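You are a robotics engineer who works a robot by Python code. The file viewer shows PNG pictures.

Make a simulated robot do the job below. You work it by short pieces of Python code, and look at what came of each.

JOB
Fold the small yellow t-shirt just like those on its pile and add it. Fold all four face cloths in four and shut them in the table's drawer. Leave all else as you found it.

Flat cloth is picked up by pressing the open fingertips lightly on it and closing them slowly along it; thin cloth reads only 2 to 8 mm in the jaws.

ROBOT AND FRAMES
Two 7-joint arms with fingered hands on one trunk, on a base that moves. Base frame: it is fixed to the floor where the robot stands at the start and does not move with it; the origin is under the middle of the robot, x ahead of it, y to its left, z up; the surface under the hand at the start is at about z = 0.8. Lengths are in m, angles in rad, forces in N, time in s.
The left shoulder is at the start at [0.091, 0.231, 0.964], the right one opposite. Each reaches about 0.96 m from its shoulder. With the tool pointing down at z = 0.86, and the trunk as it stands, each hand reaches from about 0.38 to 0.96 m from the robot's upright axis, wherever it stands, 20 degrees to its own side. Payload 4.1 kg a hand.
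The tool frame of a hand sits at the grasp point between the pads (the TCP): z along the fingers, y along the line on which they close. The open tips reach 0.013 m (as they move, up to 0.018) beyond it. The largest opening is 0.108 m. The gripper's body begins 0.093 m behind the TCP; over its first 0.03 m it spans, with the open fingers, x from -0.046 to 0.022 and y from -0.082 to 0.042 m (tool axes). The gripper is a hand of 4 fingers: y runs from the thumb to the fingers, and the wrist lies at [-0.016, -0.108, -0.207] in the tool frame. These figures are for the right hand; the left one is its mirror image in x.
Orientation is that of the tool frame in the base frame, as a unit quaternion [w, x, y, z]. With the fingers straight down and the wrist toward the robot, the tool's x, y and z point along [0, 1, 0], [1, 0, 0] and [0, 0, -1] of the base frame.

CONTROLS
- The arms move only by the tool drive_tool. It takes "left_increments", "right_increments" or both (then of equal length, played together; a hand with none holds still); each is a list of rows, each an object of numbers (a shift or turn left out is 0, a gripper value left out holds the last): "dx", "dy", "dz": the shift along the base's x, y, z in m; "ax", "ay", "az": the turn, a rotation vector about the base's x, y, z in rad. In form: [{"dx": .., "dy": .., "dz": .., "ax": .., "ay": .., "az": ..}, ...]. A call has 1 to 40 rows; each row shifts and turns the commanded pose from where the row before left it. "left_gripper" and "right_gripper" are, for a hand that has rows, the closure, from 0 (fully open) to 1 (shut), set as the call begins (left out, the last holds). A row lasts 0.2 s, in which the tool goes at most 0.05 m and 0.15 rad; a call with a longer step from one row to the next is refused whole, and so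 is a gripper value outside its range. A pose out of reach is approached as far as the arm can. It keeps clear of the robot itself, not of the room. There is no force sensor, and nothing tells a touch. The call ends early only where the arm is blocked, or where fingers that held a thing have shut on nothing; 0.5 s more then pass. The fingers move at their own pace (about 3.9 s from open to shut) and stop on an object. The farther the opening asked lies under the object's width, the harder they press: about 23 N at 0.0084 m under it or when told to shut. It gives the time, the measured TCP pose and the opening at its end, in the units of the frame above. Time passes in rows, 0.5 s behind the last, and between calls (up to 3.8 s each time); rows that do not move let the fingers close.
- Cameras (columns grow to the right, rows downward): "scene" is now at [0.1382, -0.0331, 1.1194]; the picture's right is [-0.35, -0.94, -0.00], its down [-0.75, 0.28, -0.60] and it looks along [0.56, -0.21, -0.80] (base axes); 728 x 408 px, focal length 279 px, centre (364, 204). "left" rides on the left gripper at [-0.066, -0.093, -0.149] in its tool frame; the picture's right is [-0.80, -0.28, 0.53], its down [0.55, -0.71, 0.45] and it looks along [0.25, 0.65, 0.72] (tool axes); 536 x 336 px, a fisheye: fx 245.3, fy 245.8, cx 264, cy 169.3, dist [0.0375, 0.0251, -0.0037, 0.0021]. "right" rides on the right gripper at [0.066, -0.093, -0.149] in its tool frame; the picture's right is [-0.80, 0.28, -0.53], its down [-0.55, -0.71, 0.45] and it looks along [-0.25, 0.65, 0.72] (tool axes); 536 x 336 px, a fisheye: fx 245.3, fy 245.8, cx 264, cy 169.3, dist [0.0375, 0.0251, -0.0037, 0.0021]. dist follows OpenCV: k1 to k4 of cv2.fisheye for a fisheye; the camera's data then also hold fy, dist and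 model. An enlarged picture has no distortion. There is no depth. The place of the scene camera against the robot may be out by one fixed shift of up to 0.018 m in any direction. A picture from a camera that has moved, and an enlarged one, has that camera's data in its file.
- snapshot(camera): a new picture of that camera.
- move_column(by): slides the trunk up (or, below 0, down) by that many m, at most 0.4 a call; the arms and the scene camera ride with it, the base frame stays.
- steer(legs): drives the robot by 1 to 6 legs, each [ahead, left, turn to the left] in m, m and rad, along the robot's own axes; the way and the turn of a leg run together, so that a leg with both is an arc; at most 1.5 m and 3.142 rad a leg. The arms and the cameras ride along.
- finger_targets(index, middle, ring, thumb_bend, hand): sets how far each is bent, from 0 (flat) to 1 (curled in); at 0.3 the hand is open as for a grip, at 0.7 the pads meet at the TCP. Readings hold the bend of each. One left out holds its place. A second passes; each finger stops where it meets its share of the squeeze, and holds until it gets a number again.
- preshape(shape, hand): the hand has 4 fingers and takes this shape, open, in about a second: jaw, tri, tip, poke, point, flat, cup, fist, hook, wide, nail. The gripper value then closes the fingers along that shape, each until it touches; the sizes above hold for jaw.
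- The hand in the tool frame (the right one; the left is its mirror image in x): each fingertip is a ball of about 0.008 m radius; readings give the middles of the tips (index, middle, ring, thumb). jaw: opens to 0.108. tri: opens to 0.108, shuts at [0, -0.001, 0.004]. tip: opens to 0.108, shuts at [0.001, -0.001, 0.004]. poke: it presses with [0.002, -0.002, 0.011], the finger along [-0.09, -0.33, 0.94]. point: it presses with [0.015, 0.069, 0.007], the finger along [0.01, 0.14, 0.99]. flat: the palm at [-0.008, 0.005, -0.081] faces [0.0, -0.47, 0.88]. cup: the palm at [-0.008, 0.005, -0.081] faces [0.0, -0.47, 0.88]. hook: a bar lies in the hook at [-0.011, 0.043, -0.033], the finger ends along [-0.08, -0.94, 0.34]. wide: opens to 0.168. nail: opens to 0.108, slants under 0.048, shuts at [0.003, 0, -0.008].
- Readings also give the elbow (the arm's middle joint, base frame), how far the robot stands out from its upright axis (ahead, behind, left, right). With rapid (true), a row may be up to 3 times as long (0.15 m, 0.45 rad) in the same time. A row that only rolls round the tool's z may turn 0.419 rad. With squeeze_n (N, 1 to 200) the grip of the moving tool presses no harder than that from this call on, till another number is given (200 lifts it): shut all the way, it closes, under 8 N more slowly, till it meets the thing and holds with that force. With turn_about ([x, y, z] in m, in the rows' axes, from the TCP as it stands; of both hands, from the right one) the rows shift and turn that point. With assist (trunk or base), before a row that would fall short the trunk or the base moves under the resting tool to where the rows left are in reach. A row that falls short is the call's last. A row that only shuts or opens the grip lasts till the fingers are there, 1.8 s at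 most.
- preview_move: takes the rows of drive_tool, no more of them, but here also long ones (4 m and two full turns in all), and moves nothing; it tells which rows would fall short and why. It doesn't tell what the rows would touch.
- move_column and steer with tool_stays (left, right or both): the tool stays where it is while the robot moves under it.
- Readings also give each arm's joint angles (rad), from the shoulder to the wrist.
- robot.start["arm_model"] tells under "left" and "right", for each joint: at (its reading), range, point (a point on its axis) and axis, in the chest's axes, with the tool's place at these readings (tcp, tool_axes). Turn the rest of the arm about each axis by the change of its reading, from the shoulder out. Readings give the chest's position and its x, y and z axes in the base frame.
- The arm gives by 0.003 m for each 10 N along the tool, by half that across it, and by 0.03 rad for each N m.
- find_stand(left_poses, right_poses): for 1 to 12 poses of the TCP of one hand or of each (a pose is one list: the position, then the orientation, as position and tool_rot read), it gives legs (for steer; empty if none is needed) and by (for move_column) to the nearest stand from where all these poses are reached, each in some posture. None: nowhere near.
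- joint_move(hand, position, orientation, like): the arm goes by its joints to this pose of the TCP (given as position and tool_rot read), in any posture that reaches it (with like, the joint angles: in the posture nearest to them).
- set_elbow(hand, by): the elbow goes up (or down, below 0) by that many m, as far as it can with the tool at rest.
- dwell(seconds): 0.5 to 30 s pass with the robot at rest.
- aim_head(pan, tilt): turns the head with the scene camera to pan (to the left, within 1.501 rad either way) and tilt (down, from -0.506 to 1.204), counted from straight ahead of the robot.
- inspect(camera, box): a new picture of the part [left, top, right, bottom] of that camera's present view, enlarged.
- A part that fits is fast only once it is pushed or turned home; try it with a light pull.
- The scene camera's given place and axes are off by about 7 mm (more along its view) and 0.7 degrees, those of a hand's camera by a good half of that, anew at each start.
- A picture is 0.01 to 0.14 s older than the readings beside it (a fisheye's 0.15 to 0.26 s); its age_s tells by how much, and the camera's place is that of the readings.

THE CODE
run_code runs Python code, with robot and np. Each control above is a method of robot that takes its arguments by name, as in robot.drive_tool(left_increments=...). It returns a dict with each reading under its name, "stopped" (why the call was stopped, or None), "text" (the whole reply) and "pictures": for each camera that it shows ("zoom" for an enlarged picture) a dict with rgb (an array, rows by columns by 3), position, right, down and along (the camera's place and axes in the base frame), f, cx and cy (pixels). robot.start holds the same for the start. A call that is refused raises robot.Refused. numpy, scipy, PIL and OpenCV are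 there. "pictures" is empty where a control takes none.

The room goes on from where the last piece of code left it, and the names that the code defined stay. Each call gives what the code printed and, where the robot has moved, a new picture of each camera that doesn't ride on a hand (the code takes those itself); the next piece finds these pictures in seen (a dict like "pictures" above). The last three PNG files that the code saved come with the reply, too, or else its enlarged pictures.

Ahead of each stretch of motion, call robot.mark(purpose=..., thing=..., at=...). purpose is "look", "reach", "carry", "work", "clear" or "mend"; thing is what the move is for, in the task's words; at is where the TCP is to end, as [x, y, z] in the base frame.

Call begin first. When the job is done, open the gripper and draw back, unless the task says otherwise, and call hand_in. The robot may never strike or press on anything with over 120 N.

Request:
begin()

```text
The code runs in /workdir/runs/start0.
clock: 0.0
left_position: [0.6723, 0.0556, 1.0205]
left_tool_rot: [-0.001, 0.707, 0.707, 0.0]
left_grip_width: 0.1077
left_shape: jaw
left_bend: [0.3, 0.3, 0.3, 0.3]
left_fingertips: [[-0.0096, 0.0611, 0.0034], [0.0099, 0.0622, 0.0045], [0.0277, 0.0625, 0.0], [0.0076, -0.0613, 0.0018]]
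left_joint angles: [1.78, 0.81, -1.059, 1.742, 1.319, -1.679, 1.279]
left_elbow: [0.428, 0.361, 1.096]
right_position: [0.478, -0.4596, 1.0132]
right_tool_rot: [-0.001, 0.706, 0.708, 0.001]
right_grip_width: 0.108
right_shape: jaw
right_bend: [0.3, 0.3, 0.3, 0.3]
right_fingertips: [[0.0094, 0.0614, 0.0037], [-0.0097, 0.0624, 0.0038], [-0.0279, 0.0622, 0.0002], [-0.0069, -0.0605, 0.0025]]
right_joint angles: [0.372, 1.721, 0.379, 2.119, 1.696, -1.595, 0.695]
right_elbow: [0.1221, -0.612, 1.022]
trunk travel left (down, up): [-0.445, 0.495]
robot x, y, heading: [0.0012, -0.0014, -0.001]
stands out: [0.75, 0.29, 0.43, 0.69]
chest position: [0.0033, -0.0015, 0.9383]
chest axes: [[1.0, 0.0001, -0.0035], [-0.0001, 1.0, 0.0015], [0.0035, -0.0015, 1.0]]
head pan, tilt: [-0.356, 0.925]
at 0 s; pictures: scene
```

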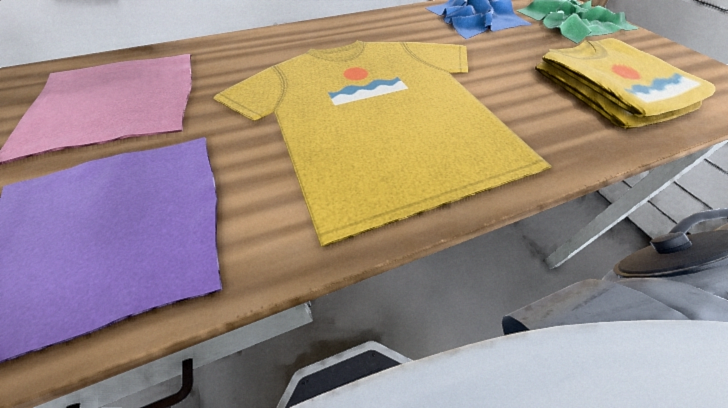

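```python
import json
s=robot.start
print(s.keys())
for k,v in s.items():
    if k not in('pictures','text'): print(k,v)
p=s['pictures']['scene']
print({k:v for k,v in p.items() if k!='rgb'})
print([m for m in dir(robot) if not m.startswith('_')])
from PIL import Image
for c in ['left','right']:
    r=robot.snapshot(camera=c)
    print({k:v for k,v in r['pictures'][c].items() if k!='rgb'})
    Image.fromarray(r['pictures'][c]['rgb']).save(f'{c}.png')
r=robot.inspect(camera='scene',box=[520,20,728,140])
Image.fromarray(r['pictures']['zoom']['rgb']).save('z.png')
print({k:v for k,v in r['pictures']['zoom'].items() if k!='rgb'}, r['pictures']['zoom']['rgb'].shape)
```

```text
dict_keys(['stopped', 'text', 'clock', 'left_position', 'left_tool_rot', 'left_grip_width', 'left_shape', 'left_bend', 'left_fingertips', 'left_joint angles', 'left_elbow', 'right_position', 'right_tool_rot', 'right_grip_width', 'right_shape', 'right_bend', 'right_fingertips', 'right_joint angles', 'right_elbow', 'trunk travel left (down, up)', 'robot x, y, heading', 'stands out', 'chest position', 'chest axes', 'head pan, tilt', 'pictures', 'arm_model'])
stopped None
clock 0.0
left_position [0.6723, 0.0556, 1.0205]
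left_tool_rot [-0.001, 0.707, 0.707, 0.0]
left_grip_width 0.1077
left_shape jaw
left_bend [0.3, 0.3, 0.3, 0.3]
left_fingertips [[-0.0096, 0.0611, 0.0034], [0.0099, 0.0622, 0.0045], [0.0277, 0.0625, 0.0], [0.0076, -0.0613, 0.0018]]
left_joint angles [1.78, 0.81, -1.059, 1.742, 1.319, -1.679, 1.279]
left_elbow [0.428, 0.361, 1.096]
right_position [0.478, -0.4596, 1.0132]
right_tool_rot [-0.001, 0.706, 0.708, 0.001]
right_grip_width 0.108
right_shape jaw
right_bend [0.3, 0.3, 0.3, 0.3]
right_fingertips [[0.0094, 0.0614, 0.0037], [-0.0097, 0.0624, 0.0038], [-0.0279, 0.0622, 0.0002], [-0.0069, -0.0605, 0.0025]]
right_joint angles [0.372, 1.721, 0.379, 2.119, 1.696, -1.595, 0.695]
right_elbow [0.1221, -0.612, 1.022]
trunk travel left (down, up) [-0.445, 0.495]
robot x, y, heading [0.0012, -0.0014, -0.001]
stands out [0.75, 0.29, 0.43, 0.69]
chest position [0.0033, -0.0015, 0.9383]
chest axes [[1.0, 0.0001, -0.0035], [-0.0001, 1.0, 0.0015], [0.0035, -0.0015, 1.0]]
head pan, tilt [-0.356, 0.925]
arm_model {'left': {'at': [1.78111, 0.80913, -1.05994, 1.74254, 1.31964, -1.67831, 1.28002], 'range': [[-1.15192, 2.96706], [-0.40143, 2.56563], [-2.56563, 2.56563], [0.03491, 2.51327], [-2.86234, 2.86234], [-2.00713, 2.00713], [-3.00197, 3.00197]], 'point': [[0.0667, 0.1671, 0.0003], [0.0879, 0.233, 0.0254], [0.1858, 0.2803, 0.0622], [0.4243, 0.3626, 0.1582], [0.4696, 0.2701, 0.1972], [0.5557, 0.0751, 0.2933], [0.589, 0.0751, 0.2496]], 'axis': [[0.001, -0.9558, -0.294], [-0.212, -0.2876, 0.934], [-0.8528, -0.4123, -0.3205], [0.4183, -0.1718, -0.8919], [-0.1623, 0.952, -0.2595], [-0.7617, -0.2881, -0.5804], [-0.6062, 0.0008, 0.7953]], 'slides': [False, False, False, False, False, False, False], 'tcp': [0.6651, 0.0587, 0.087], 'tool_axes': [[-0.0007, 1.0, -0.0015], [1.0, 0.0007, 0.0055],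 [0.0055, -0.0015, -1.0]]}, 'right': {'at': [0.37263, 1.72107, 0.37909, 2.11953, 1.69716, -1.59541, 0.69447], 'range': [[-1.15192, 2.96706], [-0.40143, 2.56563], [-2.56563, 2.56563], [0.03491, 2.51327], [-2.86234, 2.86234], [-2.00713, 2.00713], [-3.00197, 3.00197]], 'point': [[0.0667, -0.1642, 0.0008], [0.0746, -0.2374, 0.0024], [0.0808, -0.3505, 0.0209], [0.1182, -0.61, 0.0851], [0.1945, -0.5663, 0.1517], [0.3611, -0.4724, 0.2861], [0.3945, -0.4724, 0.2424]], 'axis': [[-0.001, -0.9549, 0.297], [-0.9302, -0.1081, -0.3509], [0.0537, -0.9855, 0.1612], [-0.6817, 0.0818, 0.727], [0.5945, 0.6411, 0.4853], [0.5089, -0.7673, 0.3902], [0.6078, -0.0008, -0.7941]], 'slides': [False, False, False, False, False, False, False], 'tcp': [0.4708, -0.4564, 0.0799], 'tool_axes': [[-0.0009, 1.0, -0.0017], [1.0, 0.0009, 0.0075], [0.0075, -0.0017, -1.0]]}}
{'position': array([ 0.1382, -0.0331,  1.1194]), 'right': array([-3.490e-01, -9.371e-01, -2.000e-04]), 'down': array([-0.7505,  0.2796, -0.5988]), 'along': array([ 0.5612, -0.2088, -0.8009]), 'f': 279.0, 'cx': 364.0, 'cy': 204.0, 'age_s': 0.045}
['Refused', 'start']
{'position': array([ 0.5799, -0.0095,  1.1703]), 'right': array([-0.2838, -0.7972, -0.5328]), 'down': array([-0.7066,  0.5495, -0.4458]), 'along': array([ 0.6482,  0.25  , -0.7193]), 'f': 245.3, 'cx': 264.0, 'cy': 169.3, 'fy': 245.8, 'dist': array([ 0.0375,  0.0251, -0.0037,  0.0021]), 'model': 'fisheye', 'age_s': 0.169}
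{'position': array([ 0.3861, -0.3939,  1.1623]), 'right': array([ 0.2833, -0.7982,  0.5316]), 'down': array([-0.7054, -0.5491, -0.4484]), 'along': array([ 0.6498, -0.2479, -0.7185]), 'f': 245.3, 'cx': 264.0, 'cy': 169.3, 'fy': 245.8, 'dist': array([ 0.0375,  0.0251, -0.0037,  0.0021]), 'model': 'fisheye', 'age_s': 0.242}
{'position': array([ 0.1382, -0.0331,  1.1194]), 'right': array([-3.490e-01, -9.371e-01, -2.000e-04]), 'down': array([-0.7505,  0.2796, -0.5988]), 'along': array([ 0.5612, -0.2088, -0.8009]), 'f': 948.8, 'cx': -509.6, 'cy': 625.6, 'age_s': 0.045} (408, 728, 3)
at 0 s; pictures: left.png, right.png, z.png
```

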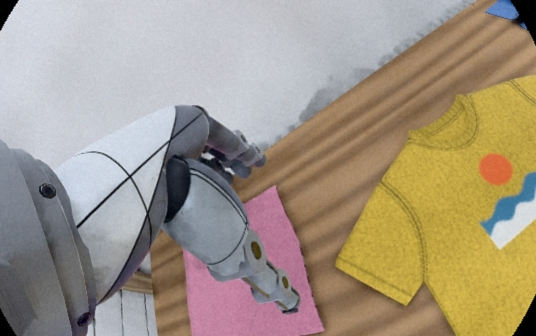

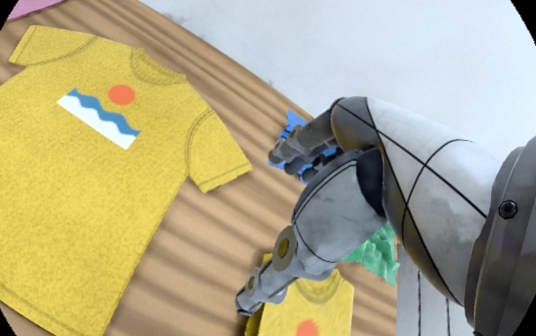

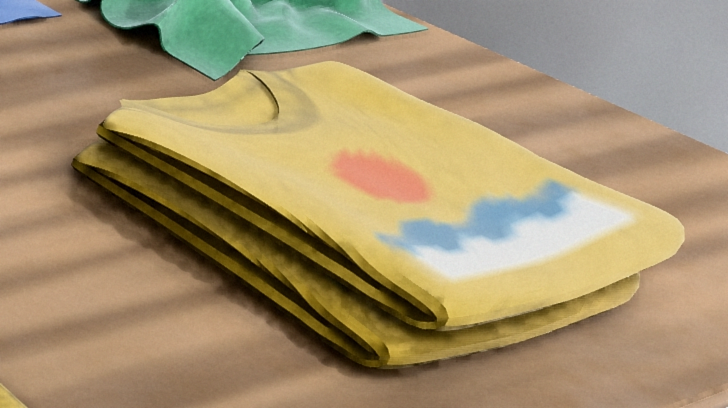

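```python
import cv2
from PIL import Image, ImageDraw
from scipy.spatial.transform import Rotation as Rot
def ray(p,u,v):
    if p.get('model')=='fisheye':
        K=np.array([[p['f'],0,p['cx']],[0,p['fy'],p['cy']],[0,0,1]],float)
        x,y=cv2.fisheye.undistortPoints(np.array([[[u,v]]],float),K,np.array(p['dist'],float))[0,0]
    else:
        x=(u-p['cx'])/p['f']; y=(v-p['cy'])/p['f']
    d=x*np.array(p['right'])+y*np.array(p['down'])+np.array(p['along'])
    return d/np.linalg.norm(d)
def bp(p,u,v,z):
    d=ray(p,u,v); o=np.array(p['position']); return o+d*(z-o[2])/d[2]
def proj(p,P):
    P=np.asarray(P,float); D=P-np.array(p['position'])
    x=D@np.array(p['right']); y=D@np.array(p['down']); z=D@np.array(p['along'])
    if p.get('model')=='fisheye':
        r=np.hypot(x,y)+1e-12; th=np.arctan2(r,z); k=p['dist']
        td=th*(1+k[0]*th**2+k[1]*th**4+k[2]*th**6+k[3]*th**8)
        return np.stack([p['f']*td*x/r+p['cx'],p['fy']*td*y/r+p['cy']],-1)
    z=np.where(z<1e-3,1e-3,z)
    return np.stack([p['f']*x/z+p['cx'],p['f']*y/z+p['cy']],-1)
def tri(obs):
    A=np.zeros((3,3));b=np.zeros(3)
    for p,u,v in obs:
        d=ray(p,u,v);M=np.eye(3)-np.outer(d,d);A+=M;b+=M@np.array(p['position'])
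    X=np.linalg.solve(A,b)
    return X,[np.round(proj(p,X)-[u,v],1) for p,u,v in obs]
def top(p,x0,x1,y0,y1,z,res=0.001,grid=0.05,name=None):
    xs=np.arange(x1,x0,-res); ys=np.arange(y1,y0,-res)
    X,Y=np.meshgrid(xs,ys,indexing='ij')
    uv=proj(p,np.stack([X,Y,np.full_like(X,z)],-1)).astype(np.float32)
    im=cv2.remap(np.ascontiguousarray(p['rgb']),uv[...,0],uv[...,1],cv2.INTER_CUBIC)
    if grid:
        ov=im.copy()
        for x in np.arange(np.ceil(x0/grid)*grid,x1,grid):
            r=int(round((x1-x)/res)); cv2.line(ov,(0,r),(im.shape[1],r),(255,255,255),1)
        for y in np.arange(np.ceil(y0/grid)*grid,y1,grid):
            c=int(round((y1-y)/res)); cv2.line(ov,(c,0),(c,im.shape[0]),(255,255,255),1)
        im=cv2.addWeighted(ov,0.3,im,0.7,0)
        for x in np.arange(np.ceil(x0/grid)*grid,x1,grid):
            r=int(round((x1-x)/res)); cv2.putText(im,f'{x:.2f}',(0,r+4),0,0.4,(255,0,0),1)
        for y in np.arange(np.ceil(y0/grid)*grid,y1,grid):
            c=int(round((y1-y)/res)); cv2.putText(im,f'{y:.2f}',(c-16,12),0,0.38,(255,0,0),1)
    if name: Image.fromarray(im).save(name)
    return im
def snap(c='scene'):
    return robot.snapshot(camera=c)['pictures'][c]
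def zoom(box,c='scene',name=None):
    p=robot.inspect(camera=c,box=[int(b) for b in box])['pictures']['zoom']
    if name: Image.fromarray(p['rgb']).save(name)
    return p
S0=snap();L0=snap('left');R0=snap('right')
z1=zoom([200,20,480,177],name='a.png')
z2=zoom([100,290,340,408],name='b.png')
z3=zoom([410,0,650,70],name='c.png')
```

```text
at 0 s; pictures: a.png, b.png, c.png
```

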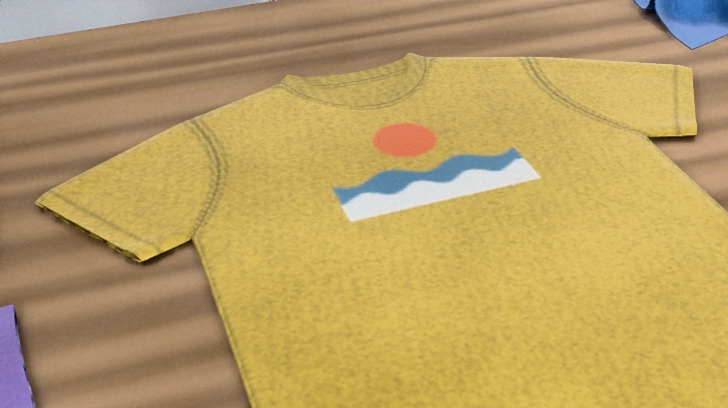

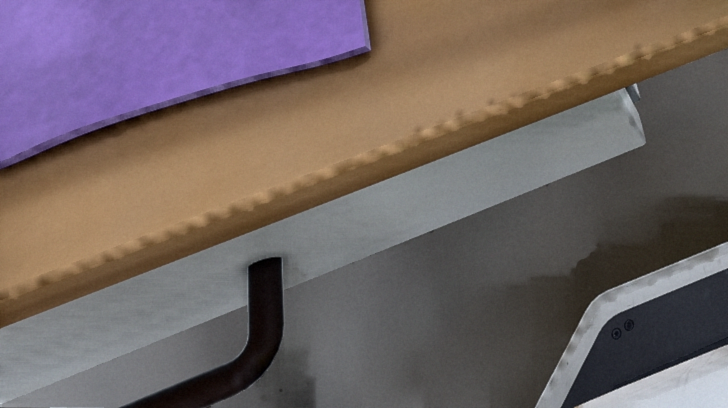

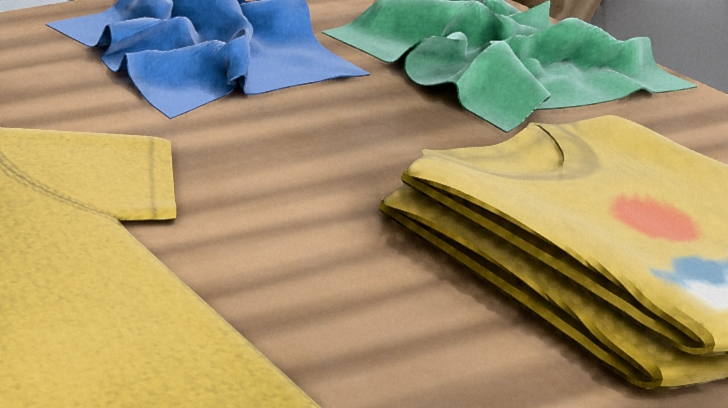

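```python
print(tri([(z1,36,204),(L0,336,266),(R0,30,25)]))
print(tri([(z1,141,261),(L0,408,305),(R0,8,62)]))
print(tri([(z1,405,139),(L0,496,169),(R0,121.5,94.5)]))
print(tri([(z1,352,221),(L0,500,249),(R0,56,102)]))
print(tri([(z1,541,177),(R0,127,149)]))
print(tri([(z1,696,134),(R0,204,193)]))
print(tri([(z1,692,67),(R0,252,168)]))
top(S0,0.2,1.1,-0.9,0.6,0.80,res=0.00125,name='a.png')
top(R0,0.2,1.1,-0.9,0.6,0.80,res=0.00125,name='b.png')
top(L0,0.2,1.1,-0.9,0.6,0.80,res=0.00125,name='c.png')
```

```text
(array([0.66535742, 0.06347454, 0.81940644]), [array([4.7, 8.6]), array([ 1.1, -1.3]), array([-0.3, -3.3])])
(array([5.71741537e-01, 6.00149460e-04, 8.18878598e-01]), [array([ 7.4, 10.4]), array([ 0.8, -1.4]), array([-0.6, -4.6])])
(array([ 0.65602462, -0.20925456,  0.81802337]), [array([ 1.5, 11. ]), array([ 1.8, -4.4]), array([-1.4, -3.2])])
(array([ 0.56796228, -0.13903372,  0.81810577]), [array([ 1.6, 10.4]), array([ 2.4, -3.2]), array([-0.8, -3.9])])
(array([ 0.57475657, -0.29030169,  0.81973434]), [array([4.8, 4.9]), array([ 0. , -3.3])])
(array([ 0.58436043, -0.43012298,  0.82240561]), [array([5.2, 3.9]), array([-0.2, -3.2])])
(array([ 0.68072419, -0.48595564,  0.82498453]), [array([3. , 2.8]), array([-0. , -1.9])])
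at 0 s; pictures: a.png, b.png, c.png
```

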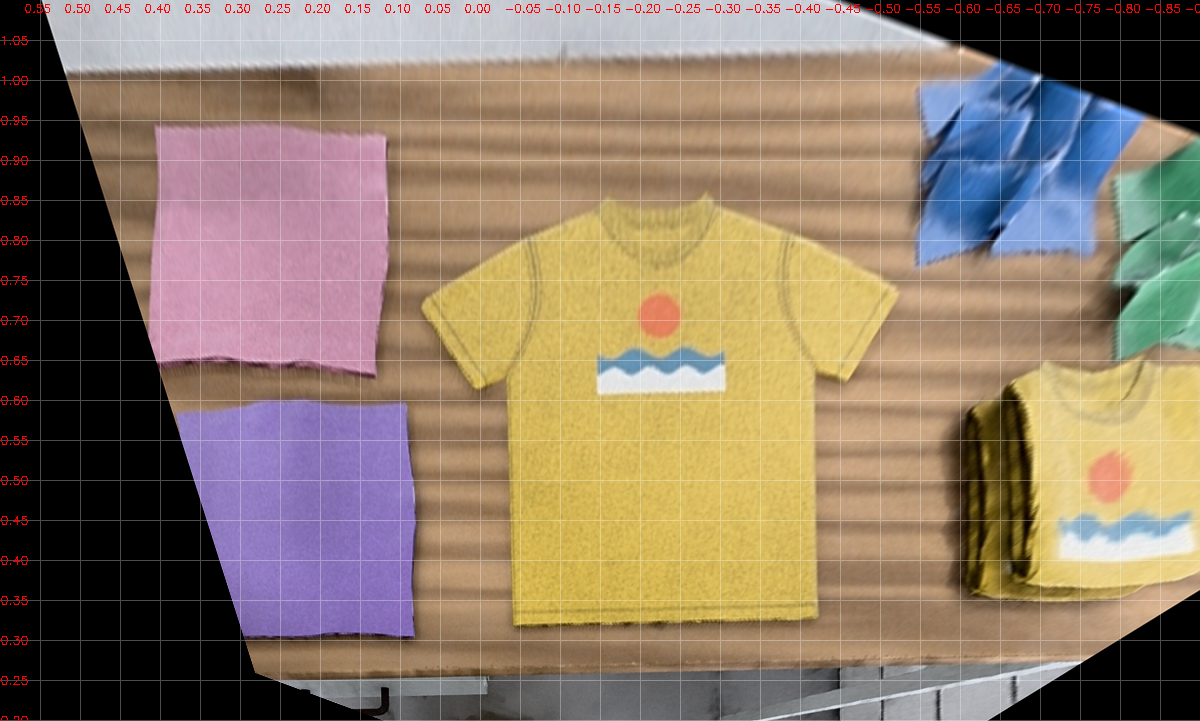

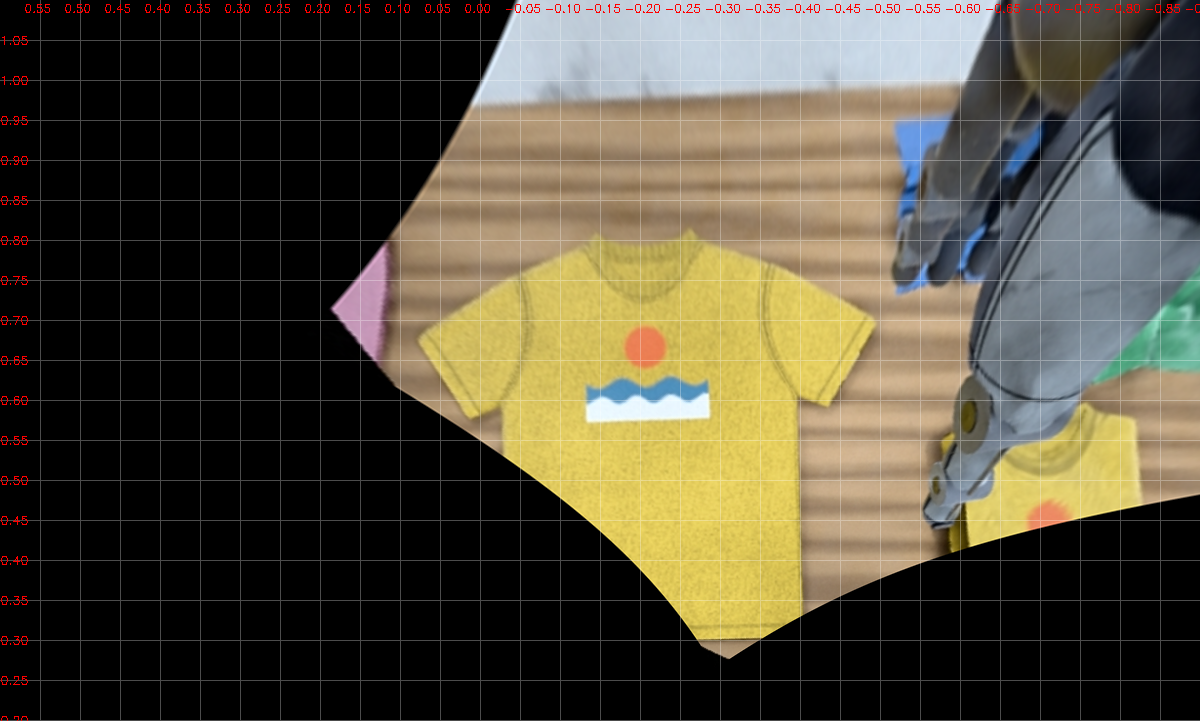

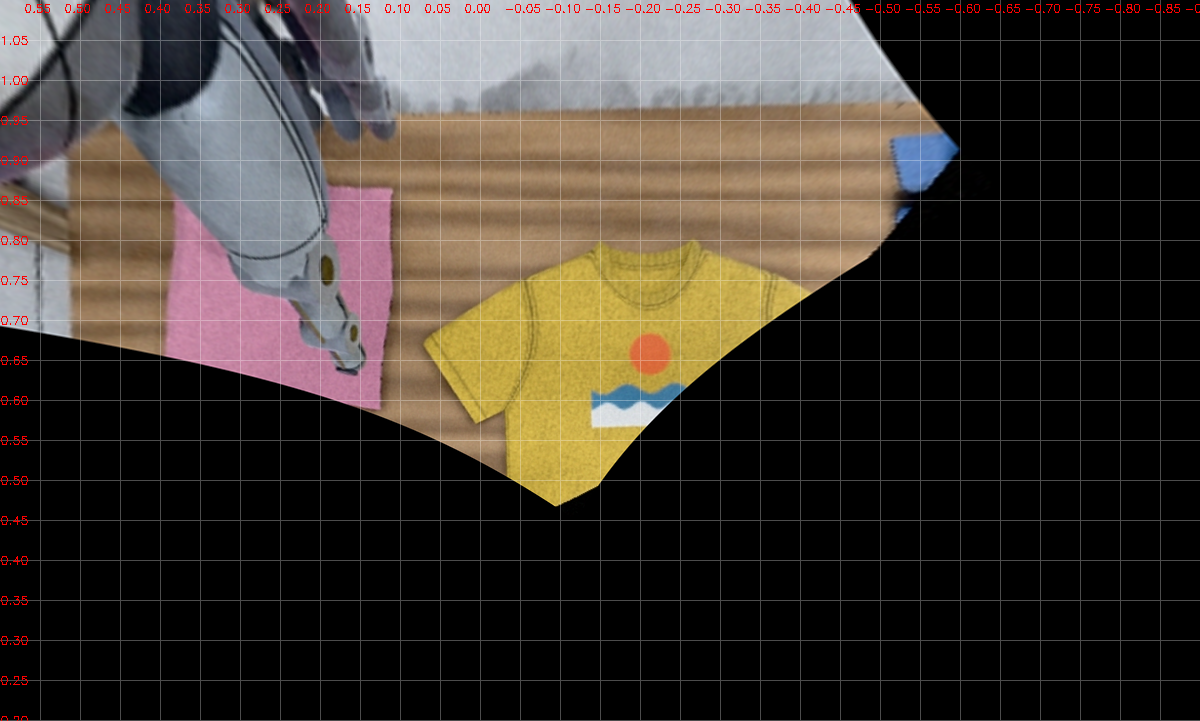

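```python
from scipy.optimize import least_squares
AM=robot.start['arm_model']
def fk(h,q):
    m=AM[h];R=np.eye(3);t=np.zeros(3);pts=[]
    for i in range(7):
        a=np.array(m['axis'][i]);a=a/np.linalg.norm(a);p=np.array(m['point'][i])
        pts.append(R@p+t)
        Ri=Rot.from_rotvec(a*(q[i]-m['at'][i])).as_matrix()
        t=R@(p-Ri@p)+t;R=R@Ri
    return R@np.array(m['tcp'])+t,R@np.array(m['tool_axes']).T,pts
R_DOWN=np.array([[0,1,0],[1,0,0],[0,0,-1.]]).T
def ori(yaw=0,pitch=0,roll=0):
    # yaw about base z (deg); pitch>0: fingers point forward (away from the wrist); roll about the closing axis
    return Rot.from_euler('z',yaw,degrees=True).as_matrix()@Rot.from_euler('y',-pitch,degrees=True).as_matrix()@Rot.from_euler('x',roll,degrees=True).as_matrix()@R_DOWN
def ik(h,P,R,chest,q0=None,head=0):
    Rz=Rot.from_euler('z',-head).as_matrix()
    P=Rz@(np.array(P)-np.array(chest));R=Rz@R;rg=np.array(AM[h]['range'])
    q0=np.clip(np.array(AM[h]['at'] if q0 is None else q0),rg[:,0]+.031,rg[:,1]-.031)
    def f(q):
        p,r,_=fk(h,q);return np.r_[(p-P),0.2*Rot.from_matrix(r@R.T).as_rotvec(),0.001*(q-q0)]
    s=least_squares(f,q0,bounds=(rg[:,0]+.03,rg[:,1]-.03),max_nfev=60)
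    return s.x,np.linalg.norm(s.fun[:6])
print(fk('right',AM['right']['at']))
for dz in [0,0.15,0.25,0.35]:
  for yaw in [0,45,90,-45]:
    ok=[x for x in np.arange(0.2,1.05,0.05) if ik('right',[x,-0.1,0.815],ori(yaw),[0,0,0.938+dz])[1]<0.003]
    print(dz,yaw,np.round([min(ok),max(ok)],2) if ok else None)
```

```text
(array([ 0.4708, -0.4564,  0.0799]), array([[-9.0e-04,  1.0e+00,  7.5e-03],
       [ 1.0e+00,  9.0e-04, -1.7e-03],
       [-1.7e-03,  7.5e-03, -1.0e+00]]), [array([ 0.0667, -0.1642,  0.0008]), array([ 0.0746, -0.2374,  0.0024]), array([ 0.0808, -0.3505,  0.0209]), array([ 0.1182, -0.61  ,  0.0851]), array([ 0.1945, -0.5663,  0.1517]), array([ 0.3611, -0.4724,  0.2861]), array([ 0.3945, -0.4724,  0.2424])])
0 0 [0.55 0.9 ]
0 45 [0.5  0.85]
0 90 [0.45 0.8 ]
0 -45 [0.5  0.85]
0.15 0 [0.5 0.9]
0.15 45 [0.5  0.85]
0.15 90 [0.45 0.75]
0.15 -45 [0.5  0.85]
0.25 0 [0.35 0.85]
0.25 45 [0.4  0.85]
0.25 90 [0.35 0.75]
0.25 -45 [0.2  0.85]
0.35 0 [0.2  0.85]
0.35 45 [0.2 0.8]
0.35 90 [0.2 0.7]
0.35 -45 [0.2 0.8]
at 0 s; pictures: none, as the robot has not moved
```

```python
robot.mark(purpose='look',thing='the table with the t-shirt, its pile and the face cloths',at=[0.478,-0.46,1.313])
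r=robot.move_column(by=0.30)
print(r['text'])
S1=snap();L1=snap('left');R1=snap('right')
Image.fromarray(L1['rgb']).save('a.png');Image.fromarray(R1['rgb']).save('b.png')
```

```text
clock: 4.3
left_position: [0.6731, 0.0553, 1.3198]
left_tool_rot: [-0.002, 0.707, 0.707, 0.0]
left_grip_width: 0.1077
left_shape: jaw
left_bend: [0.3, 0.3, 0.3, 0.3]
left_fingertips: [[-0.0096, 0.0611, 0.0034], [0.0099, 0.0622, 0.0045], [0.0277, 0.0625, 0.0], [0.0076, -0.0613, 0.0018]]
left_joint angles: [1.782, 0.81, -1.061, 1.744, 1.321, -1.679, 1.279]
left_elbow: [0.428, 0.361, 1.396]
right_position: [0.479, -0.4595, 1.3122]
right_tool_rot: [-0.001, 0.707, 0.707, 0.001]
right_grip_width: 0.108
right_shape: jaw
right_bend: [0.3, 0.3, 0.3, 0.3]
right_fingertips: [[0.0094, 0.0614, 0.0037], [-0.0097, 0.0624, 0.0038], [-0.0279, 0.0622, 0.0002], [-0.0069, -0.0605, 0.0025]]
right_joint angles: [0.372, 1.719, 0.379, 2.122, 1.696, -1.597, 0.696]
right_elbow: [0.122, -0.612, 1.321]
trunk travel left (down, up): [-0.745, 0.195]
robot x, y, heading: [0.0012, -0.0014, -0.001]
stands out: [0.76, 0.29, 0.43, 0.69]
chest position: [0.0045, -0.002, 1.2381]
chest axes: [[1.0, 0.0001, -0.0037], [-0.0001, 1.0, 0.0016], [0.0037, -0.0016, 1.0]]
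head pan, tilt: [-0.356, 0.925]
at 4 s; pictures: scene, a.png, b.png
```

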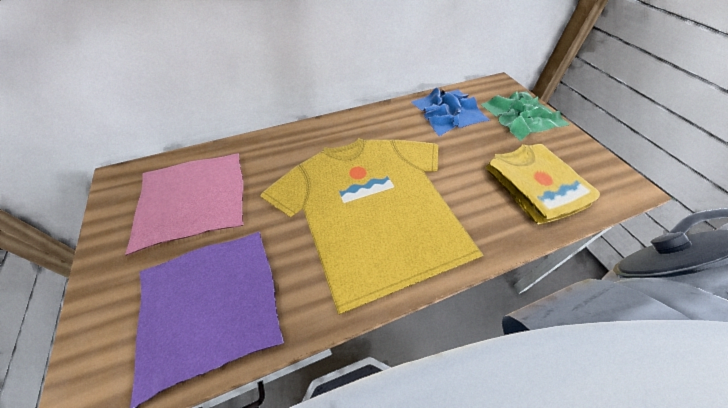

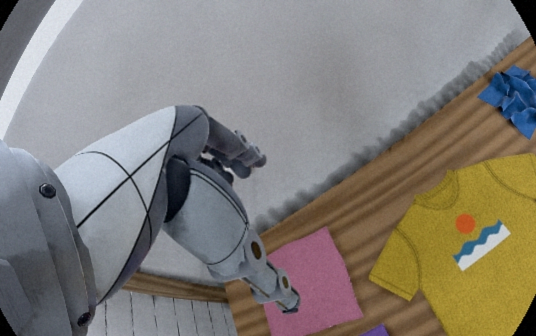

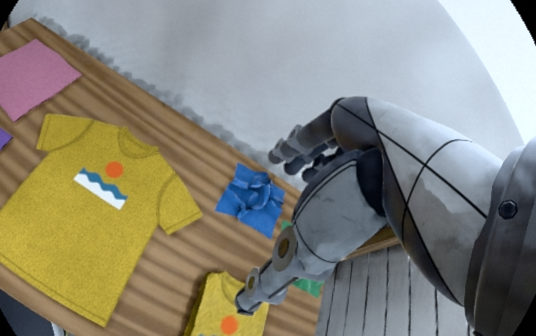

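```python
zp=zoom([470,130,630,230],name='a.png')
zs=zoom([220,120,540,320])
zc=zoom([400,60,600,160],name='b.png')
top(S1,0.2,1.1,-1.1,0.6,0.805,res=0.00125,name='c.png');
```

```text
at 4 s; pictures: a.png, b.png, c.png
```

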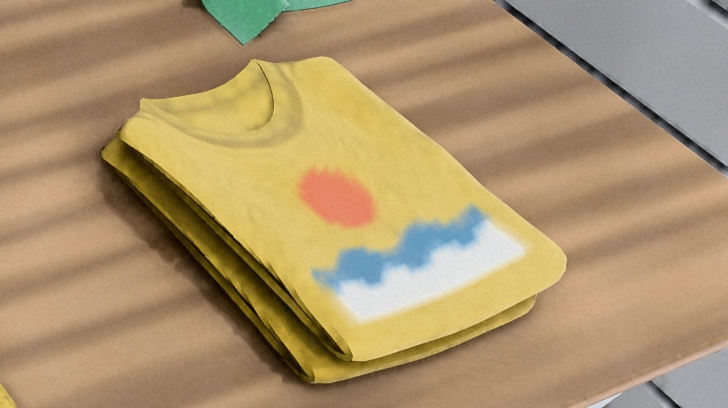

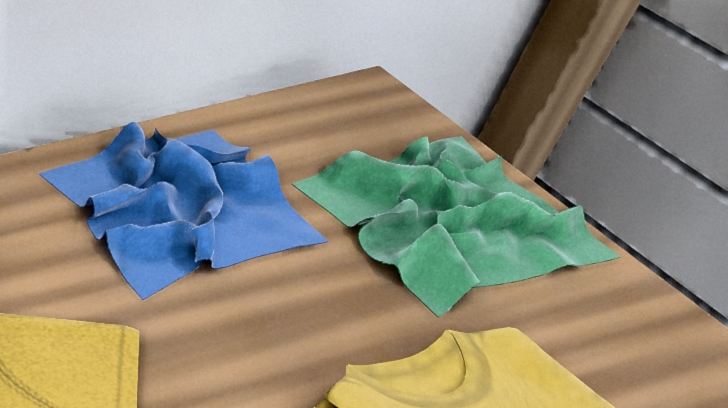

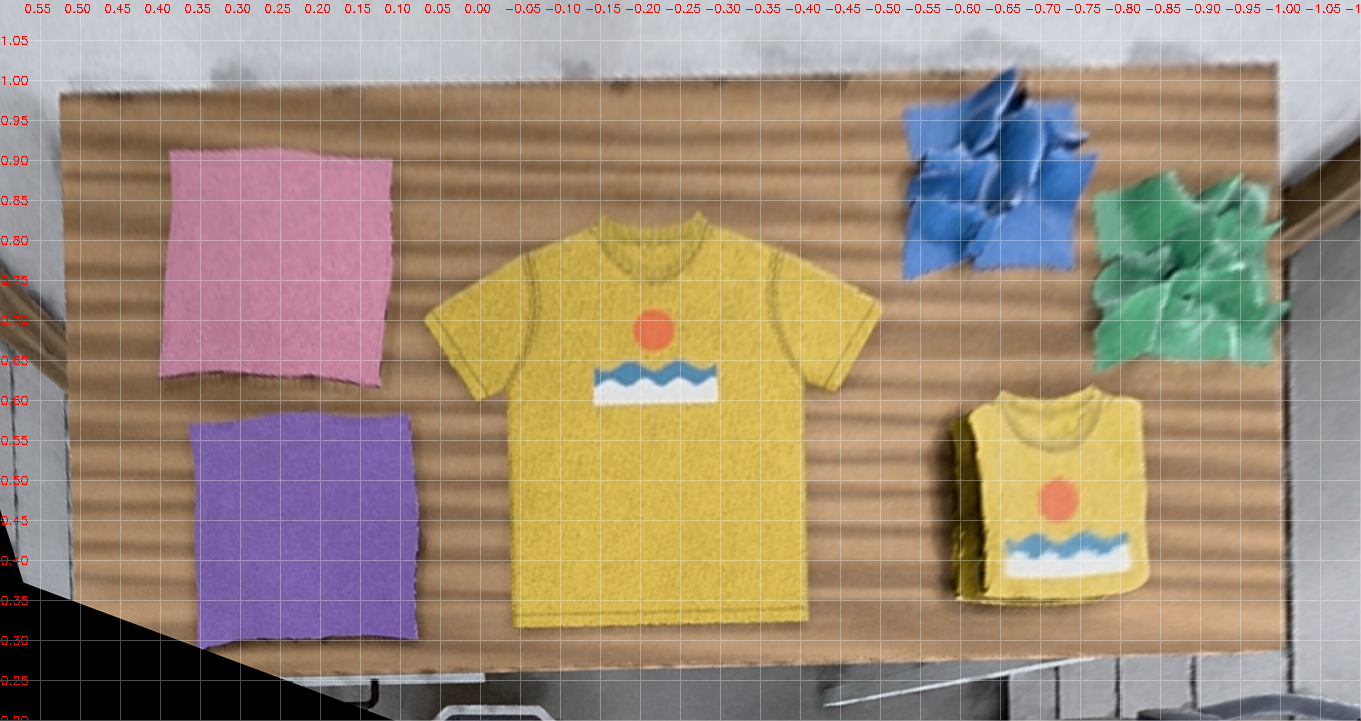

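```python
KP={'sun':(0.687,-0.217),'pL':(0.596,-0.143),'pR':(0.598,-0.296),'slo':(0.700,0.068),'sli':(0.601,-0.002),'al':(0.61,-0.034),'sro':(0.715,-0.501),'sri':(0.612,-0.445),'ar':(0.62,-0.405),
'hl':(0.317,-0.043),'hr':(0.326,-0.409),'nl':(0.828,-0.152),'nr':(0.832,-0.274),'pk1':(0.902,0.111),'pk2':(0.617,0.125),'pk3':(0.912,0.387),'pk4':(0.628,0.40),'pu1':(0.583,0.088),'pu2':(0.302,0.08),'pu3':(0.571,0.362),'b1':(0.752,-0.53),'b2':(0.968,-0.53)}
views={'S0':(S0,'scene'),'S1':(S1,'scene'),'L0':(L0,'left'),'L1':(L1,'left'),'R0':(R0,'right'),'R1':(R1,'right')}
def patch(p,x,y,h,z=0.805): return top(p,x-h,x+h,y-h,y+h,z,res=0.001,grid=0)
def norm(im):
    f=im.astype(np.float32)+8; l=np.log(f); return np.dstack([l[...,0]-l[...,1],l[...,1]-l[...,2],0.3*l[...,1]]).astype(np.float32)
obs=[]
for k,(x,y) in KP.items():
    T=norm(patch(S1,x,y,0.03))
    for vn,(p,c) in views.items():
        dx=0.01 if vn=='S0' else (0 if vn=='S1' else -0.028)
        I=patch(p,x+dx,y,0.06)
        m=cv2.matchTemplate(norm(I),T,cv2.TM_CCOEFF_NORMED); _,mx,_,loc=cv2.minMaxLoc(m)
        X=np.array([x+dx+0.03-loc[1]*0.001,y+0.03-loc[0]*0.001,0.805]); uv=proj(p,X)
        H,W=p['rgb'].shape[:2]
        if mx>0.85 and 8<uv[0]<W-8 and 8<uv[1]<H-8: obs.append((k,vn,uv,mx))
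print(len(obs),{v:sum(o[1]==v for o in obs) for v in views})
def corr(p,e):
    q=dict(p);B=np.array([p['right'],p['down'],p['along']]).T
    B2=B@Rot.from_rotvec(e[:3]).as_matrix()
    q['position']=np.array(p['position'])+B@e[3:6];q['right'],q['down'],q['along']=B2.T;return q
names=list(KP)
def unpack(v): return {'scene':v[0:6],'left':v[6:12],'right':v[12:18]},v[18],v[19:].reshape(-1,2)
def res(v):
    E,z,P=unpack(v);r=[]
    for k,vn,uv,mx in obs:
        p,c=views[vn];r+=list((proj(corr(p,E[c]),np.r_[P[names.index(k)],z])-uv)/0.6)
    r+=list(E['scene'][:3]/0.009)+list(E['scene'][3:]/0.011)
    for c in('left','right'): r+=list(E[c][:3]/0.005)+list(E[c][3:]/0.003)
    return np.array(r)
v0=np.r_[np.zeros(18),0.805,np.array(list(KP.values())).ravel()]
sol=least_squares(res,v0,loss='soft_l1',x_scale=0.01)
ECAL,ZC,PK=unpack(sol.x)
print({k:np.round(v,4) for k,v in ECAL.items()},ZC,np.sqrt(np.mean(sol.fun**2)))
print(np.sqrt(np.diag(np.linalg.inv(sol.jac.T@sol.jac)))[:19].round(4))
print({k:PK[i].round(3).tolist() for i,k in enumerate(names)})
```

```text
91 {'S0': 19, 'S1': 22, 'L0': 9, 'L1': 12, 'R0': 12, 'R1': 17}
{'scene': array([-0.0081,  0.0017, -0.0047,  0.0011,  0.0133, -0.0007]), 'left': array([ 0.0022, -0.0012, -0.0014, -0.0033, -0.0009, -0.0007]), 'right': array([-0.0009, -0.0062,  0.0056, -0.    ,  0.0019,  0.0016])} 0.8048842741477383 0.5131142571734468
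[0.0018 0.0028 0.0033 0.0034 0.003  0.0027 0.0027 0.0025 0.003  0.0033
 0.0025 0.0024 0.0027 0.0025 0.0031 0.0023 0.0031 0.0026 0.0027]
{'sun': [0.66, -0.21], 'pL': [0.571, -0.138], 'pR': [0.573, -0.287], 'slo': [0.672, 0.07], 'sli': [0.576, 0.001], 'al': [0.584, -0.031], 'sro': [0.689, -0.489], 'sri': [0.589, -0.434], 'ar': [0.596, -0.395], 'hl': [0.298, -0.04], 'hr': [0.308, -0.401], 'nl': [0.798, -0.145], 'nr': [0.802, -0.265], 'pk1': [0.867, 0.113], 'pk2': [0.591, 0.126], 'pk3': [0.877, 0.382], 'pk4': [0.601, 0.395], 'pu1': [0.559, 0.089], 'pu2': [0.283, 0.081], 'pu3': [0.546, 0.358], 'b1': [0.725, -0.518], 'b2': [0.934, -0.515]}
at 4 s; pictures: none, as the robot has not moved
```

```python
def snap(c='scene',name=None):
    p=corr(robot.snapshot(camera=c)['pictures'][c],ECAL[c])
    if name: Image.fromarray(p['rgb']).save(name)
    return p
def zoom(box,c='scene',name=None):
    p=corr(robot.inspect(camera=c,box=[int(b) for b in box])['pictures']['zoom'],ECAL[c])
    if name: Image.fromarray(p['rgb']).save(name)
    return p
cs=lambda p:corr(p,ECAL['scene'])
zA=cs(dict(position=S0['position'],right=S0['right'],down=S0['down'],along=S0['along'],f=948.8,cx=-509.6,cy=625.6))
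zB=cs(zp)
for n,a,b in [('neckL',(122,100),(141,99)),('neckR',(243,70),(254,60)),('sun',(381,177),(337,197)),('printL',(452,279),(360,320)),('printR',(632,216),(524,251)),('topNL',(441,326),(349,360)),('botNL',(382,365),(311,382)),('topFL',(98,128),(120,133)),('botFL',(72,163),(102,152)),('topFR',(335,62),(325,57)),('topNR',(684,235),(566,263)),('botNR',(638,283),(536,298))]:
    X,e=tri([(zA,*a),(zB,*b)]);print(n,X.round(3),e)
S1c=cs(S1)
for uv in [(95,168),(505,72),(671,199),(40,400),(290,400),(400,308)]: print(uv,bp(S1c,*uv,0.80).round(3))
top(zB,0.28,0.62,-0.87,-0.5,0.85,res=0.0005,name='a.png');
zq=zoom([478,140,568,230],name='b.png')
```

```text
neckL [ 0.565 -0.611  0.832] [array([-0.3, -0. ]), array([0.1, 0. ])]
neckR [ 0.573 -0.717  0.831] [array([0.7, 0.2]), array([-0.6, -0.3])]
sun [ 0.437 -0.673  0.837] [array([-0.,  0.]), array([-0.1, -0. ])]
printL [ 0.347 -0.608  0.844] [array([0.1, 0.1]), array([-0.2, -0.1])]
printR [ 0.355 -0.745  0.844] [array([1.2, 0.5]), array([-0.9, -0.5])]
topNL [ 0.33  -0.591  0.833] [array([0.4, 0.2]), array([-0.3, -0.2])]
botNL [ 0.332 -0.578  0.812] [array([0.5, 0.3]), array([-0.4, -0.3])]
topFL [ 0.544 -0.577  0.83 ] [array([2.2, 0.6]), array([-1.8, -0.7])]
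botFL [ 0.548 -0.575  0.807] [array([1.4, 0.4]), array([-1.2, -0.5])]
topFR [ 0.549 -0.76   0.84 ] [array([-2.2, -0.6]), array([1.6, 0.7])]
topNR [ 0.34  -0.773  0.837] [array([-0.3, -0.1]), array([0.1, 0.1])]
botNR [ 0.333 -0.756  0.817] [array([1. , 0.4]), array([-0.7, -0.5])]
(95, 168) [0.951 0.52  0.8  ]
(505, 72) [ 0.99  -0.981  0.8  ]
(671, 199) [ 0.273 -0.994  0.8  ]
(40, 400) [0.341 0.506 0.8  ]
(290, 400) [0.186 0.087 0.8  ]
(400, 308) [ 0.264 -0.166  0.8  ]
at 4 s; pictures: a.png, b.png
```

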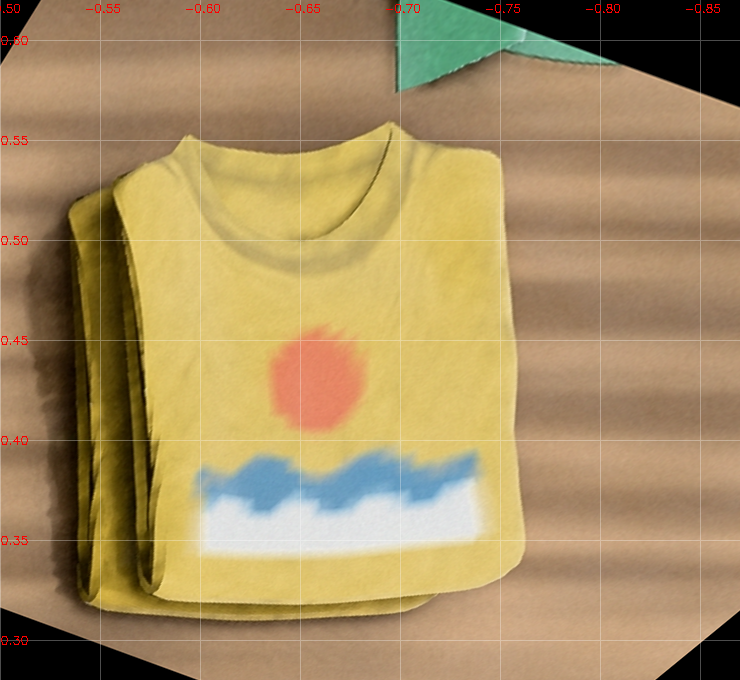

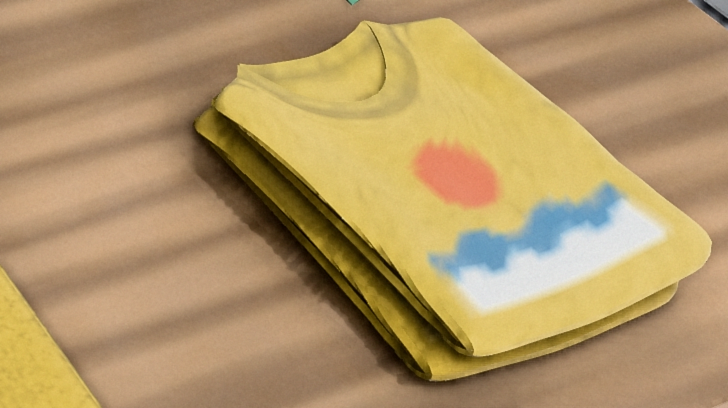

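```python
zoom([310,125,400,175],name='a.png');zoom([320,270,410,320],name='b.png');zoom([245,175,335,225],name='c.png');
```

```text
at 4 s; pictures: a.png, b.png, c.png
```

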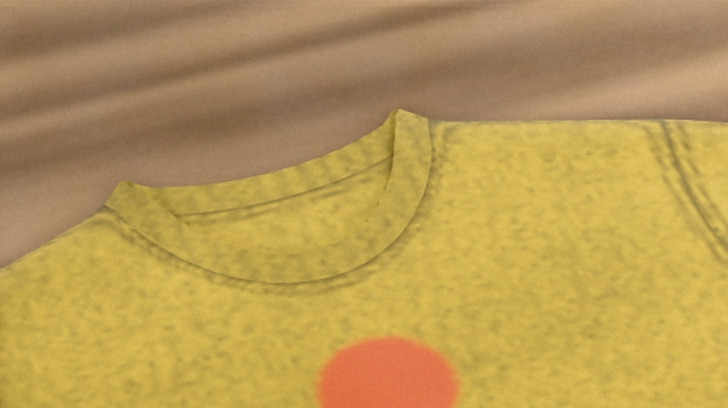

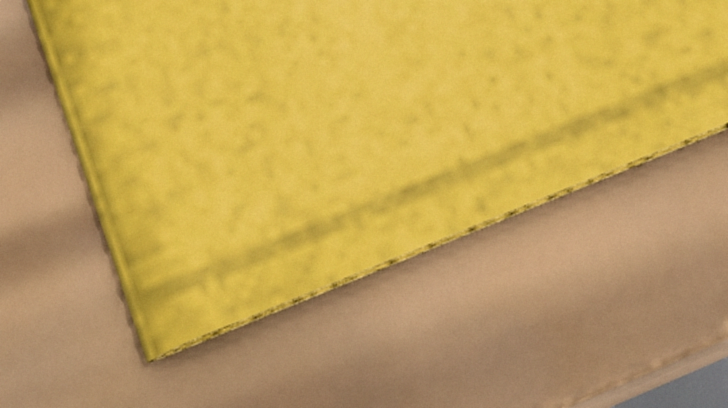

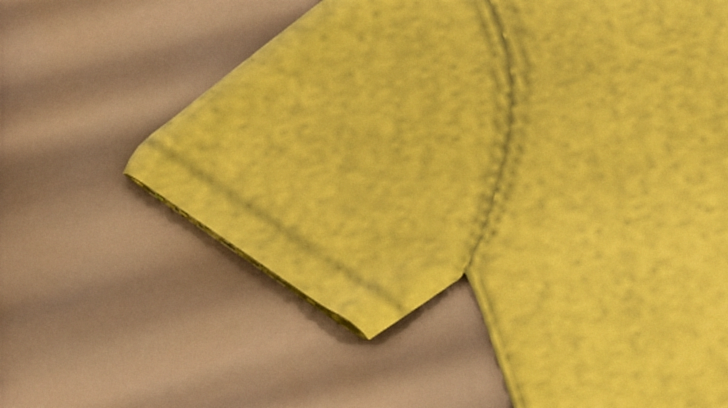

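```python
import shutil,os,importlib.util
print(shutil.which('gcc'),shutil.which('cc'),os.cpu_count(),[m for m in ['numba','torch','jax'] if importlib.util.find_spec(m)])
def quat(R):
    q=Rot.from_matrix(R).as_quat();return [float(q[3]),float(q[0]),float(q[1]),float(q[2])]
def qmat(q): return Rot.from_quat([q[1],q[2],q[3],q[0]]).as_matrix()
def pose(P,R): return [float(a) for a in P]+quat(R)
print(bp(S1c,553,92,0.0),bp(S1c,607,0,0.0),bp(S1c,5,252,0),bp(S1c,520,292,0.0),bp(S1c,520,292,0.1))
for nm,Lp,Rp in [('R',pose([0.33,-0.315,0.815],ori(90)),pose([0.77,-0.30,0.815],ori(90))),('L',pose([0.765,-0.11,0.815],ori(-90)),pose([0.325,-0.125,0.815],ori(-90)))]:
    print(nm,robot.find_stand(left_poses=[Lp],right_poses=[Rp])['text'])
for yb in [-0.2,-0.3,-0.4,-0.5]:
  for hd in [0,0.3]:
    a=ik('left',[0.33,-0.315,0.815],ori(90),[0,yb,1.238],head=hd);b=ik('right',[0.77,-0.30,0.815],ori(90),[0,yb,1.238],head=hd)
    print(yb,hd,a[0].round(2),round(a[1],3),b[0].round(2),round(b[1],3))
```

```text
None None 2 []
[ 1.68571677e+00 -2.41489669e+00  2.22044605e-16] [ 3.20984879 -4.72351542  0.        ] [1.4740404  1.58759503 0.        ] [ 0.30270265 -0.95072054  0.        ] [ 0.29037655 -0.88556187  0.1       ]
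R legs: [[0.075, -0.3, 0.0], [0.0, 0.0, 0.262]]
by: -0.2
L legs: [[0.075, -0.075, 0.0], [0.0, 0.0, -0.262]]
by: -0.2
-0.2 0 [ 2.27 -0.37 -2.17  1.65  2.65 -0.89  2.97] 0.052 [ 1.21  0.23 -0.71  0.37  1.56 -1.26 -1.44] 0.006
-0.2 0.3 [ 1.25 -0.37 -1.6   1.33  1.34 -1.98  2.97] 0.084 [ 0.74  0.68 -0.45  1.13  1.44 -1.33 -1.08] 0.0
-0.3 0 [ 0.78  0.38 -1.38  2.1   0.92 -1.98  2.97] 0.124 [ 1.25  0.1  -0.79  0.37  1.57 -1.15 -1.33] 0.012
-0.3 0.3 [ 1.16 -0.05 -1.59  1.72  1.25 -1.98  2.97] 0.095 [ 0.83  0.54 -0.51  1.08  1.35 -1.27 -0.97] 0.0
-0.4 0 [ 0.61  0.66 -1.34  2.36  0.73 -1.98  2.97] 0.108 [ 1.28 -0.02 -0.88  0.37  1.58 -1.   -1.2 ] 0.028
-0.4 0.3 [ 0.99  0.32 -1.55  2.1   1.01 -1.98  2.97] 0.087 [ 0.96  0.37 -0.58  0.9   1.3  -1.2  -0.93] 0.0
-0.5 0 [ 0.52  0.9  -1.32  2.48  0.66 -1.98  2.97] 0.08 [ 1.32 -0.14 -0.98  0.37  1.58 -0.83 -1.07] 0.053
-0.5 0.3 [ 0.93  0.58 -1.55  2.28  0.88 -1.98  2.97] 0.065 [ 1.23  0.15 -0.81  0.37  1.55 -1.02 -1.1 ] 0.004
at 4 s; pictures: scene
```

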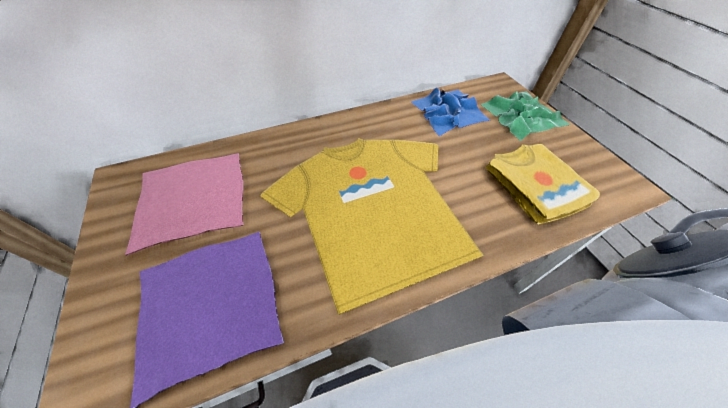

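```python
def az_int(a,b):
    (p,u,v),(q,s,t)=a,b
    d=ray(p,u,v)[:2];e=ray(q,s,t)[:2];o=np.array(p['position'])[:2];w=np.array(q['position'])[:2]
    k=np.linalg.solve(np.c_[d,-e],w-o);return o+k[0]*d
R1c=corr(R1,ECAL['right']);L1c=corr(L1,ECAL['left'])
Image.fromarray(cv2.resize(R1['rgb'][190:336,280:460],None,fx=4,fy=4,interpolation=cv2.INTER_CUBIC)).save('a.png')
Image.fromarray(cv2.resize(L1['rgb'][220:336,90:290],None,fx=4,fy=4,interpolation=cv2.INTER_CUBIC)).save('b.png')
print(az_int((S1c,575,55),(R1c,370,252)),az_int((S1c,30,263),(L1c,180,296)))
zoom([480,150,728,330],name='c.png');
```

```text
[ 0.93542521 -1.26477253] [0.97976344 0.99306361]
at 4 s; pictures: a.png, b.png, c.png
```

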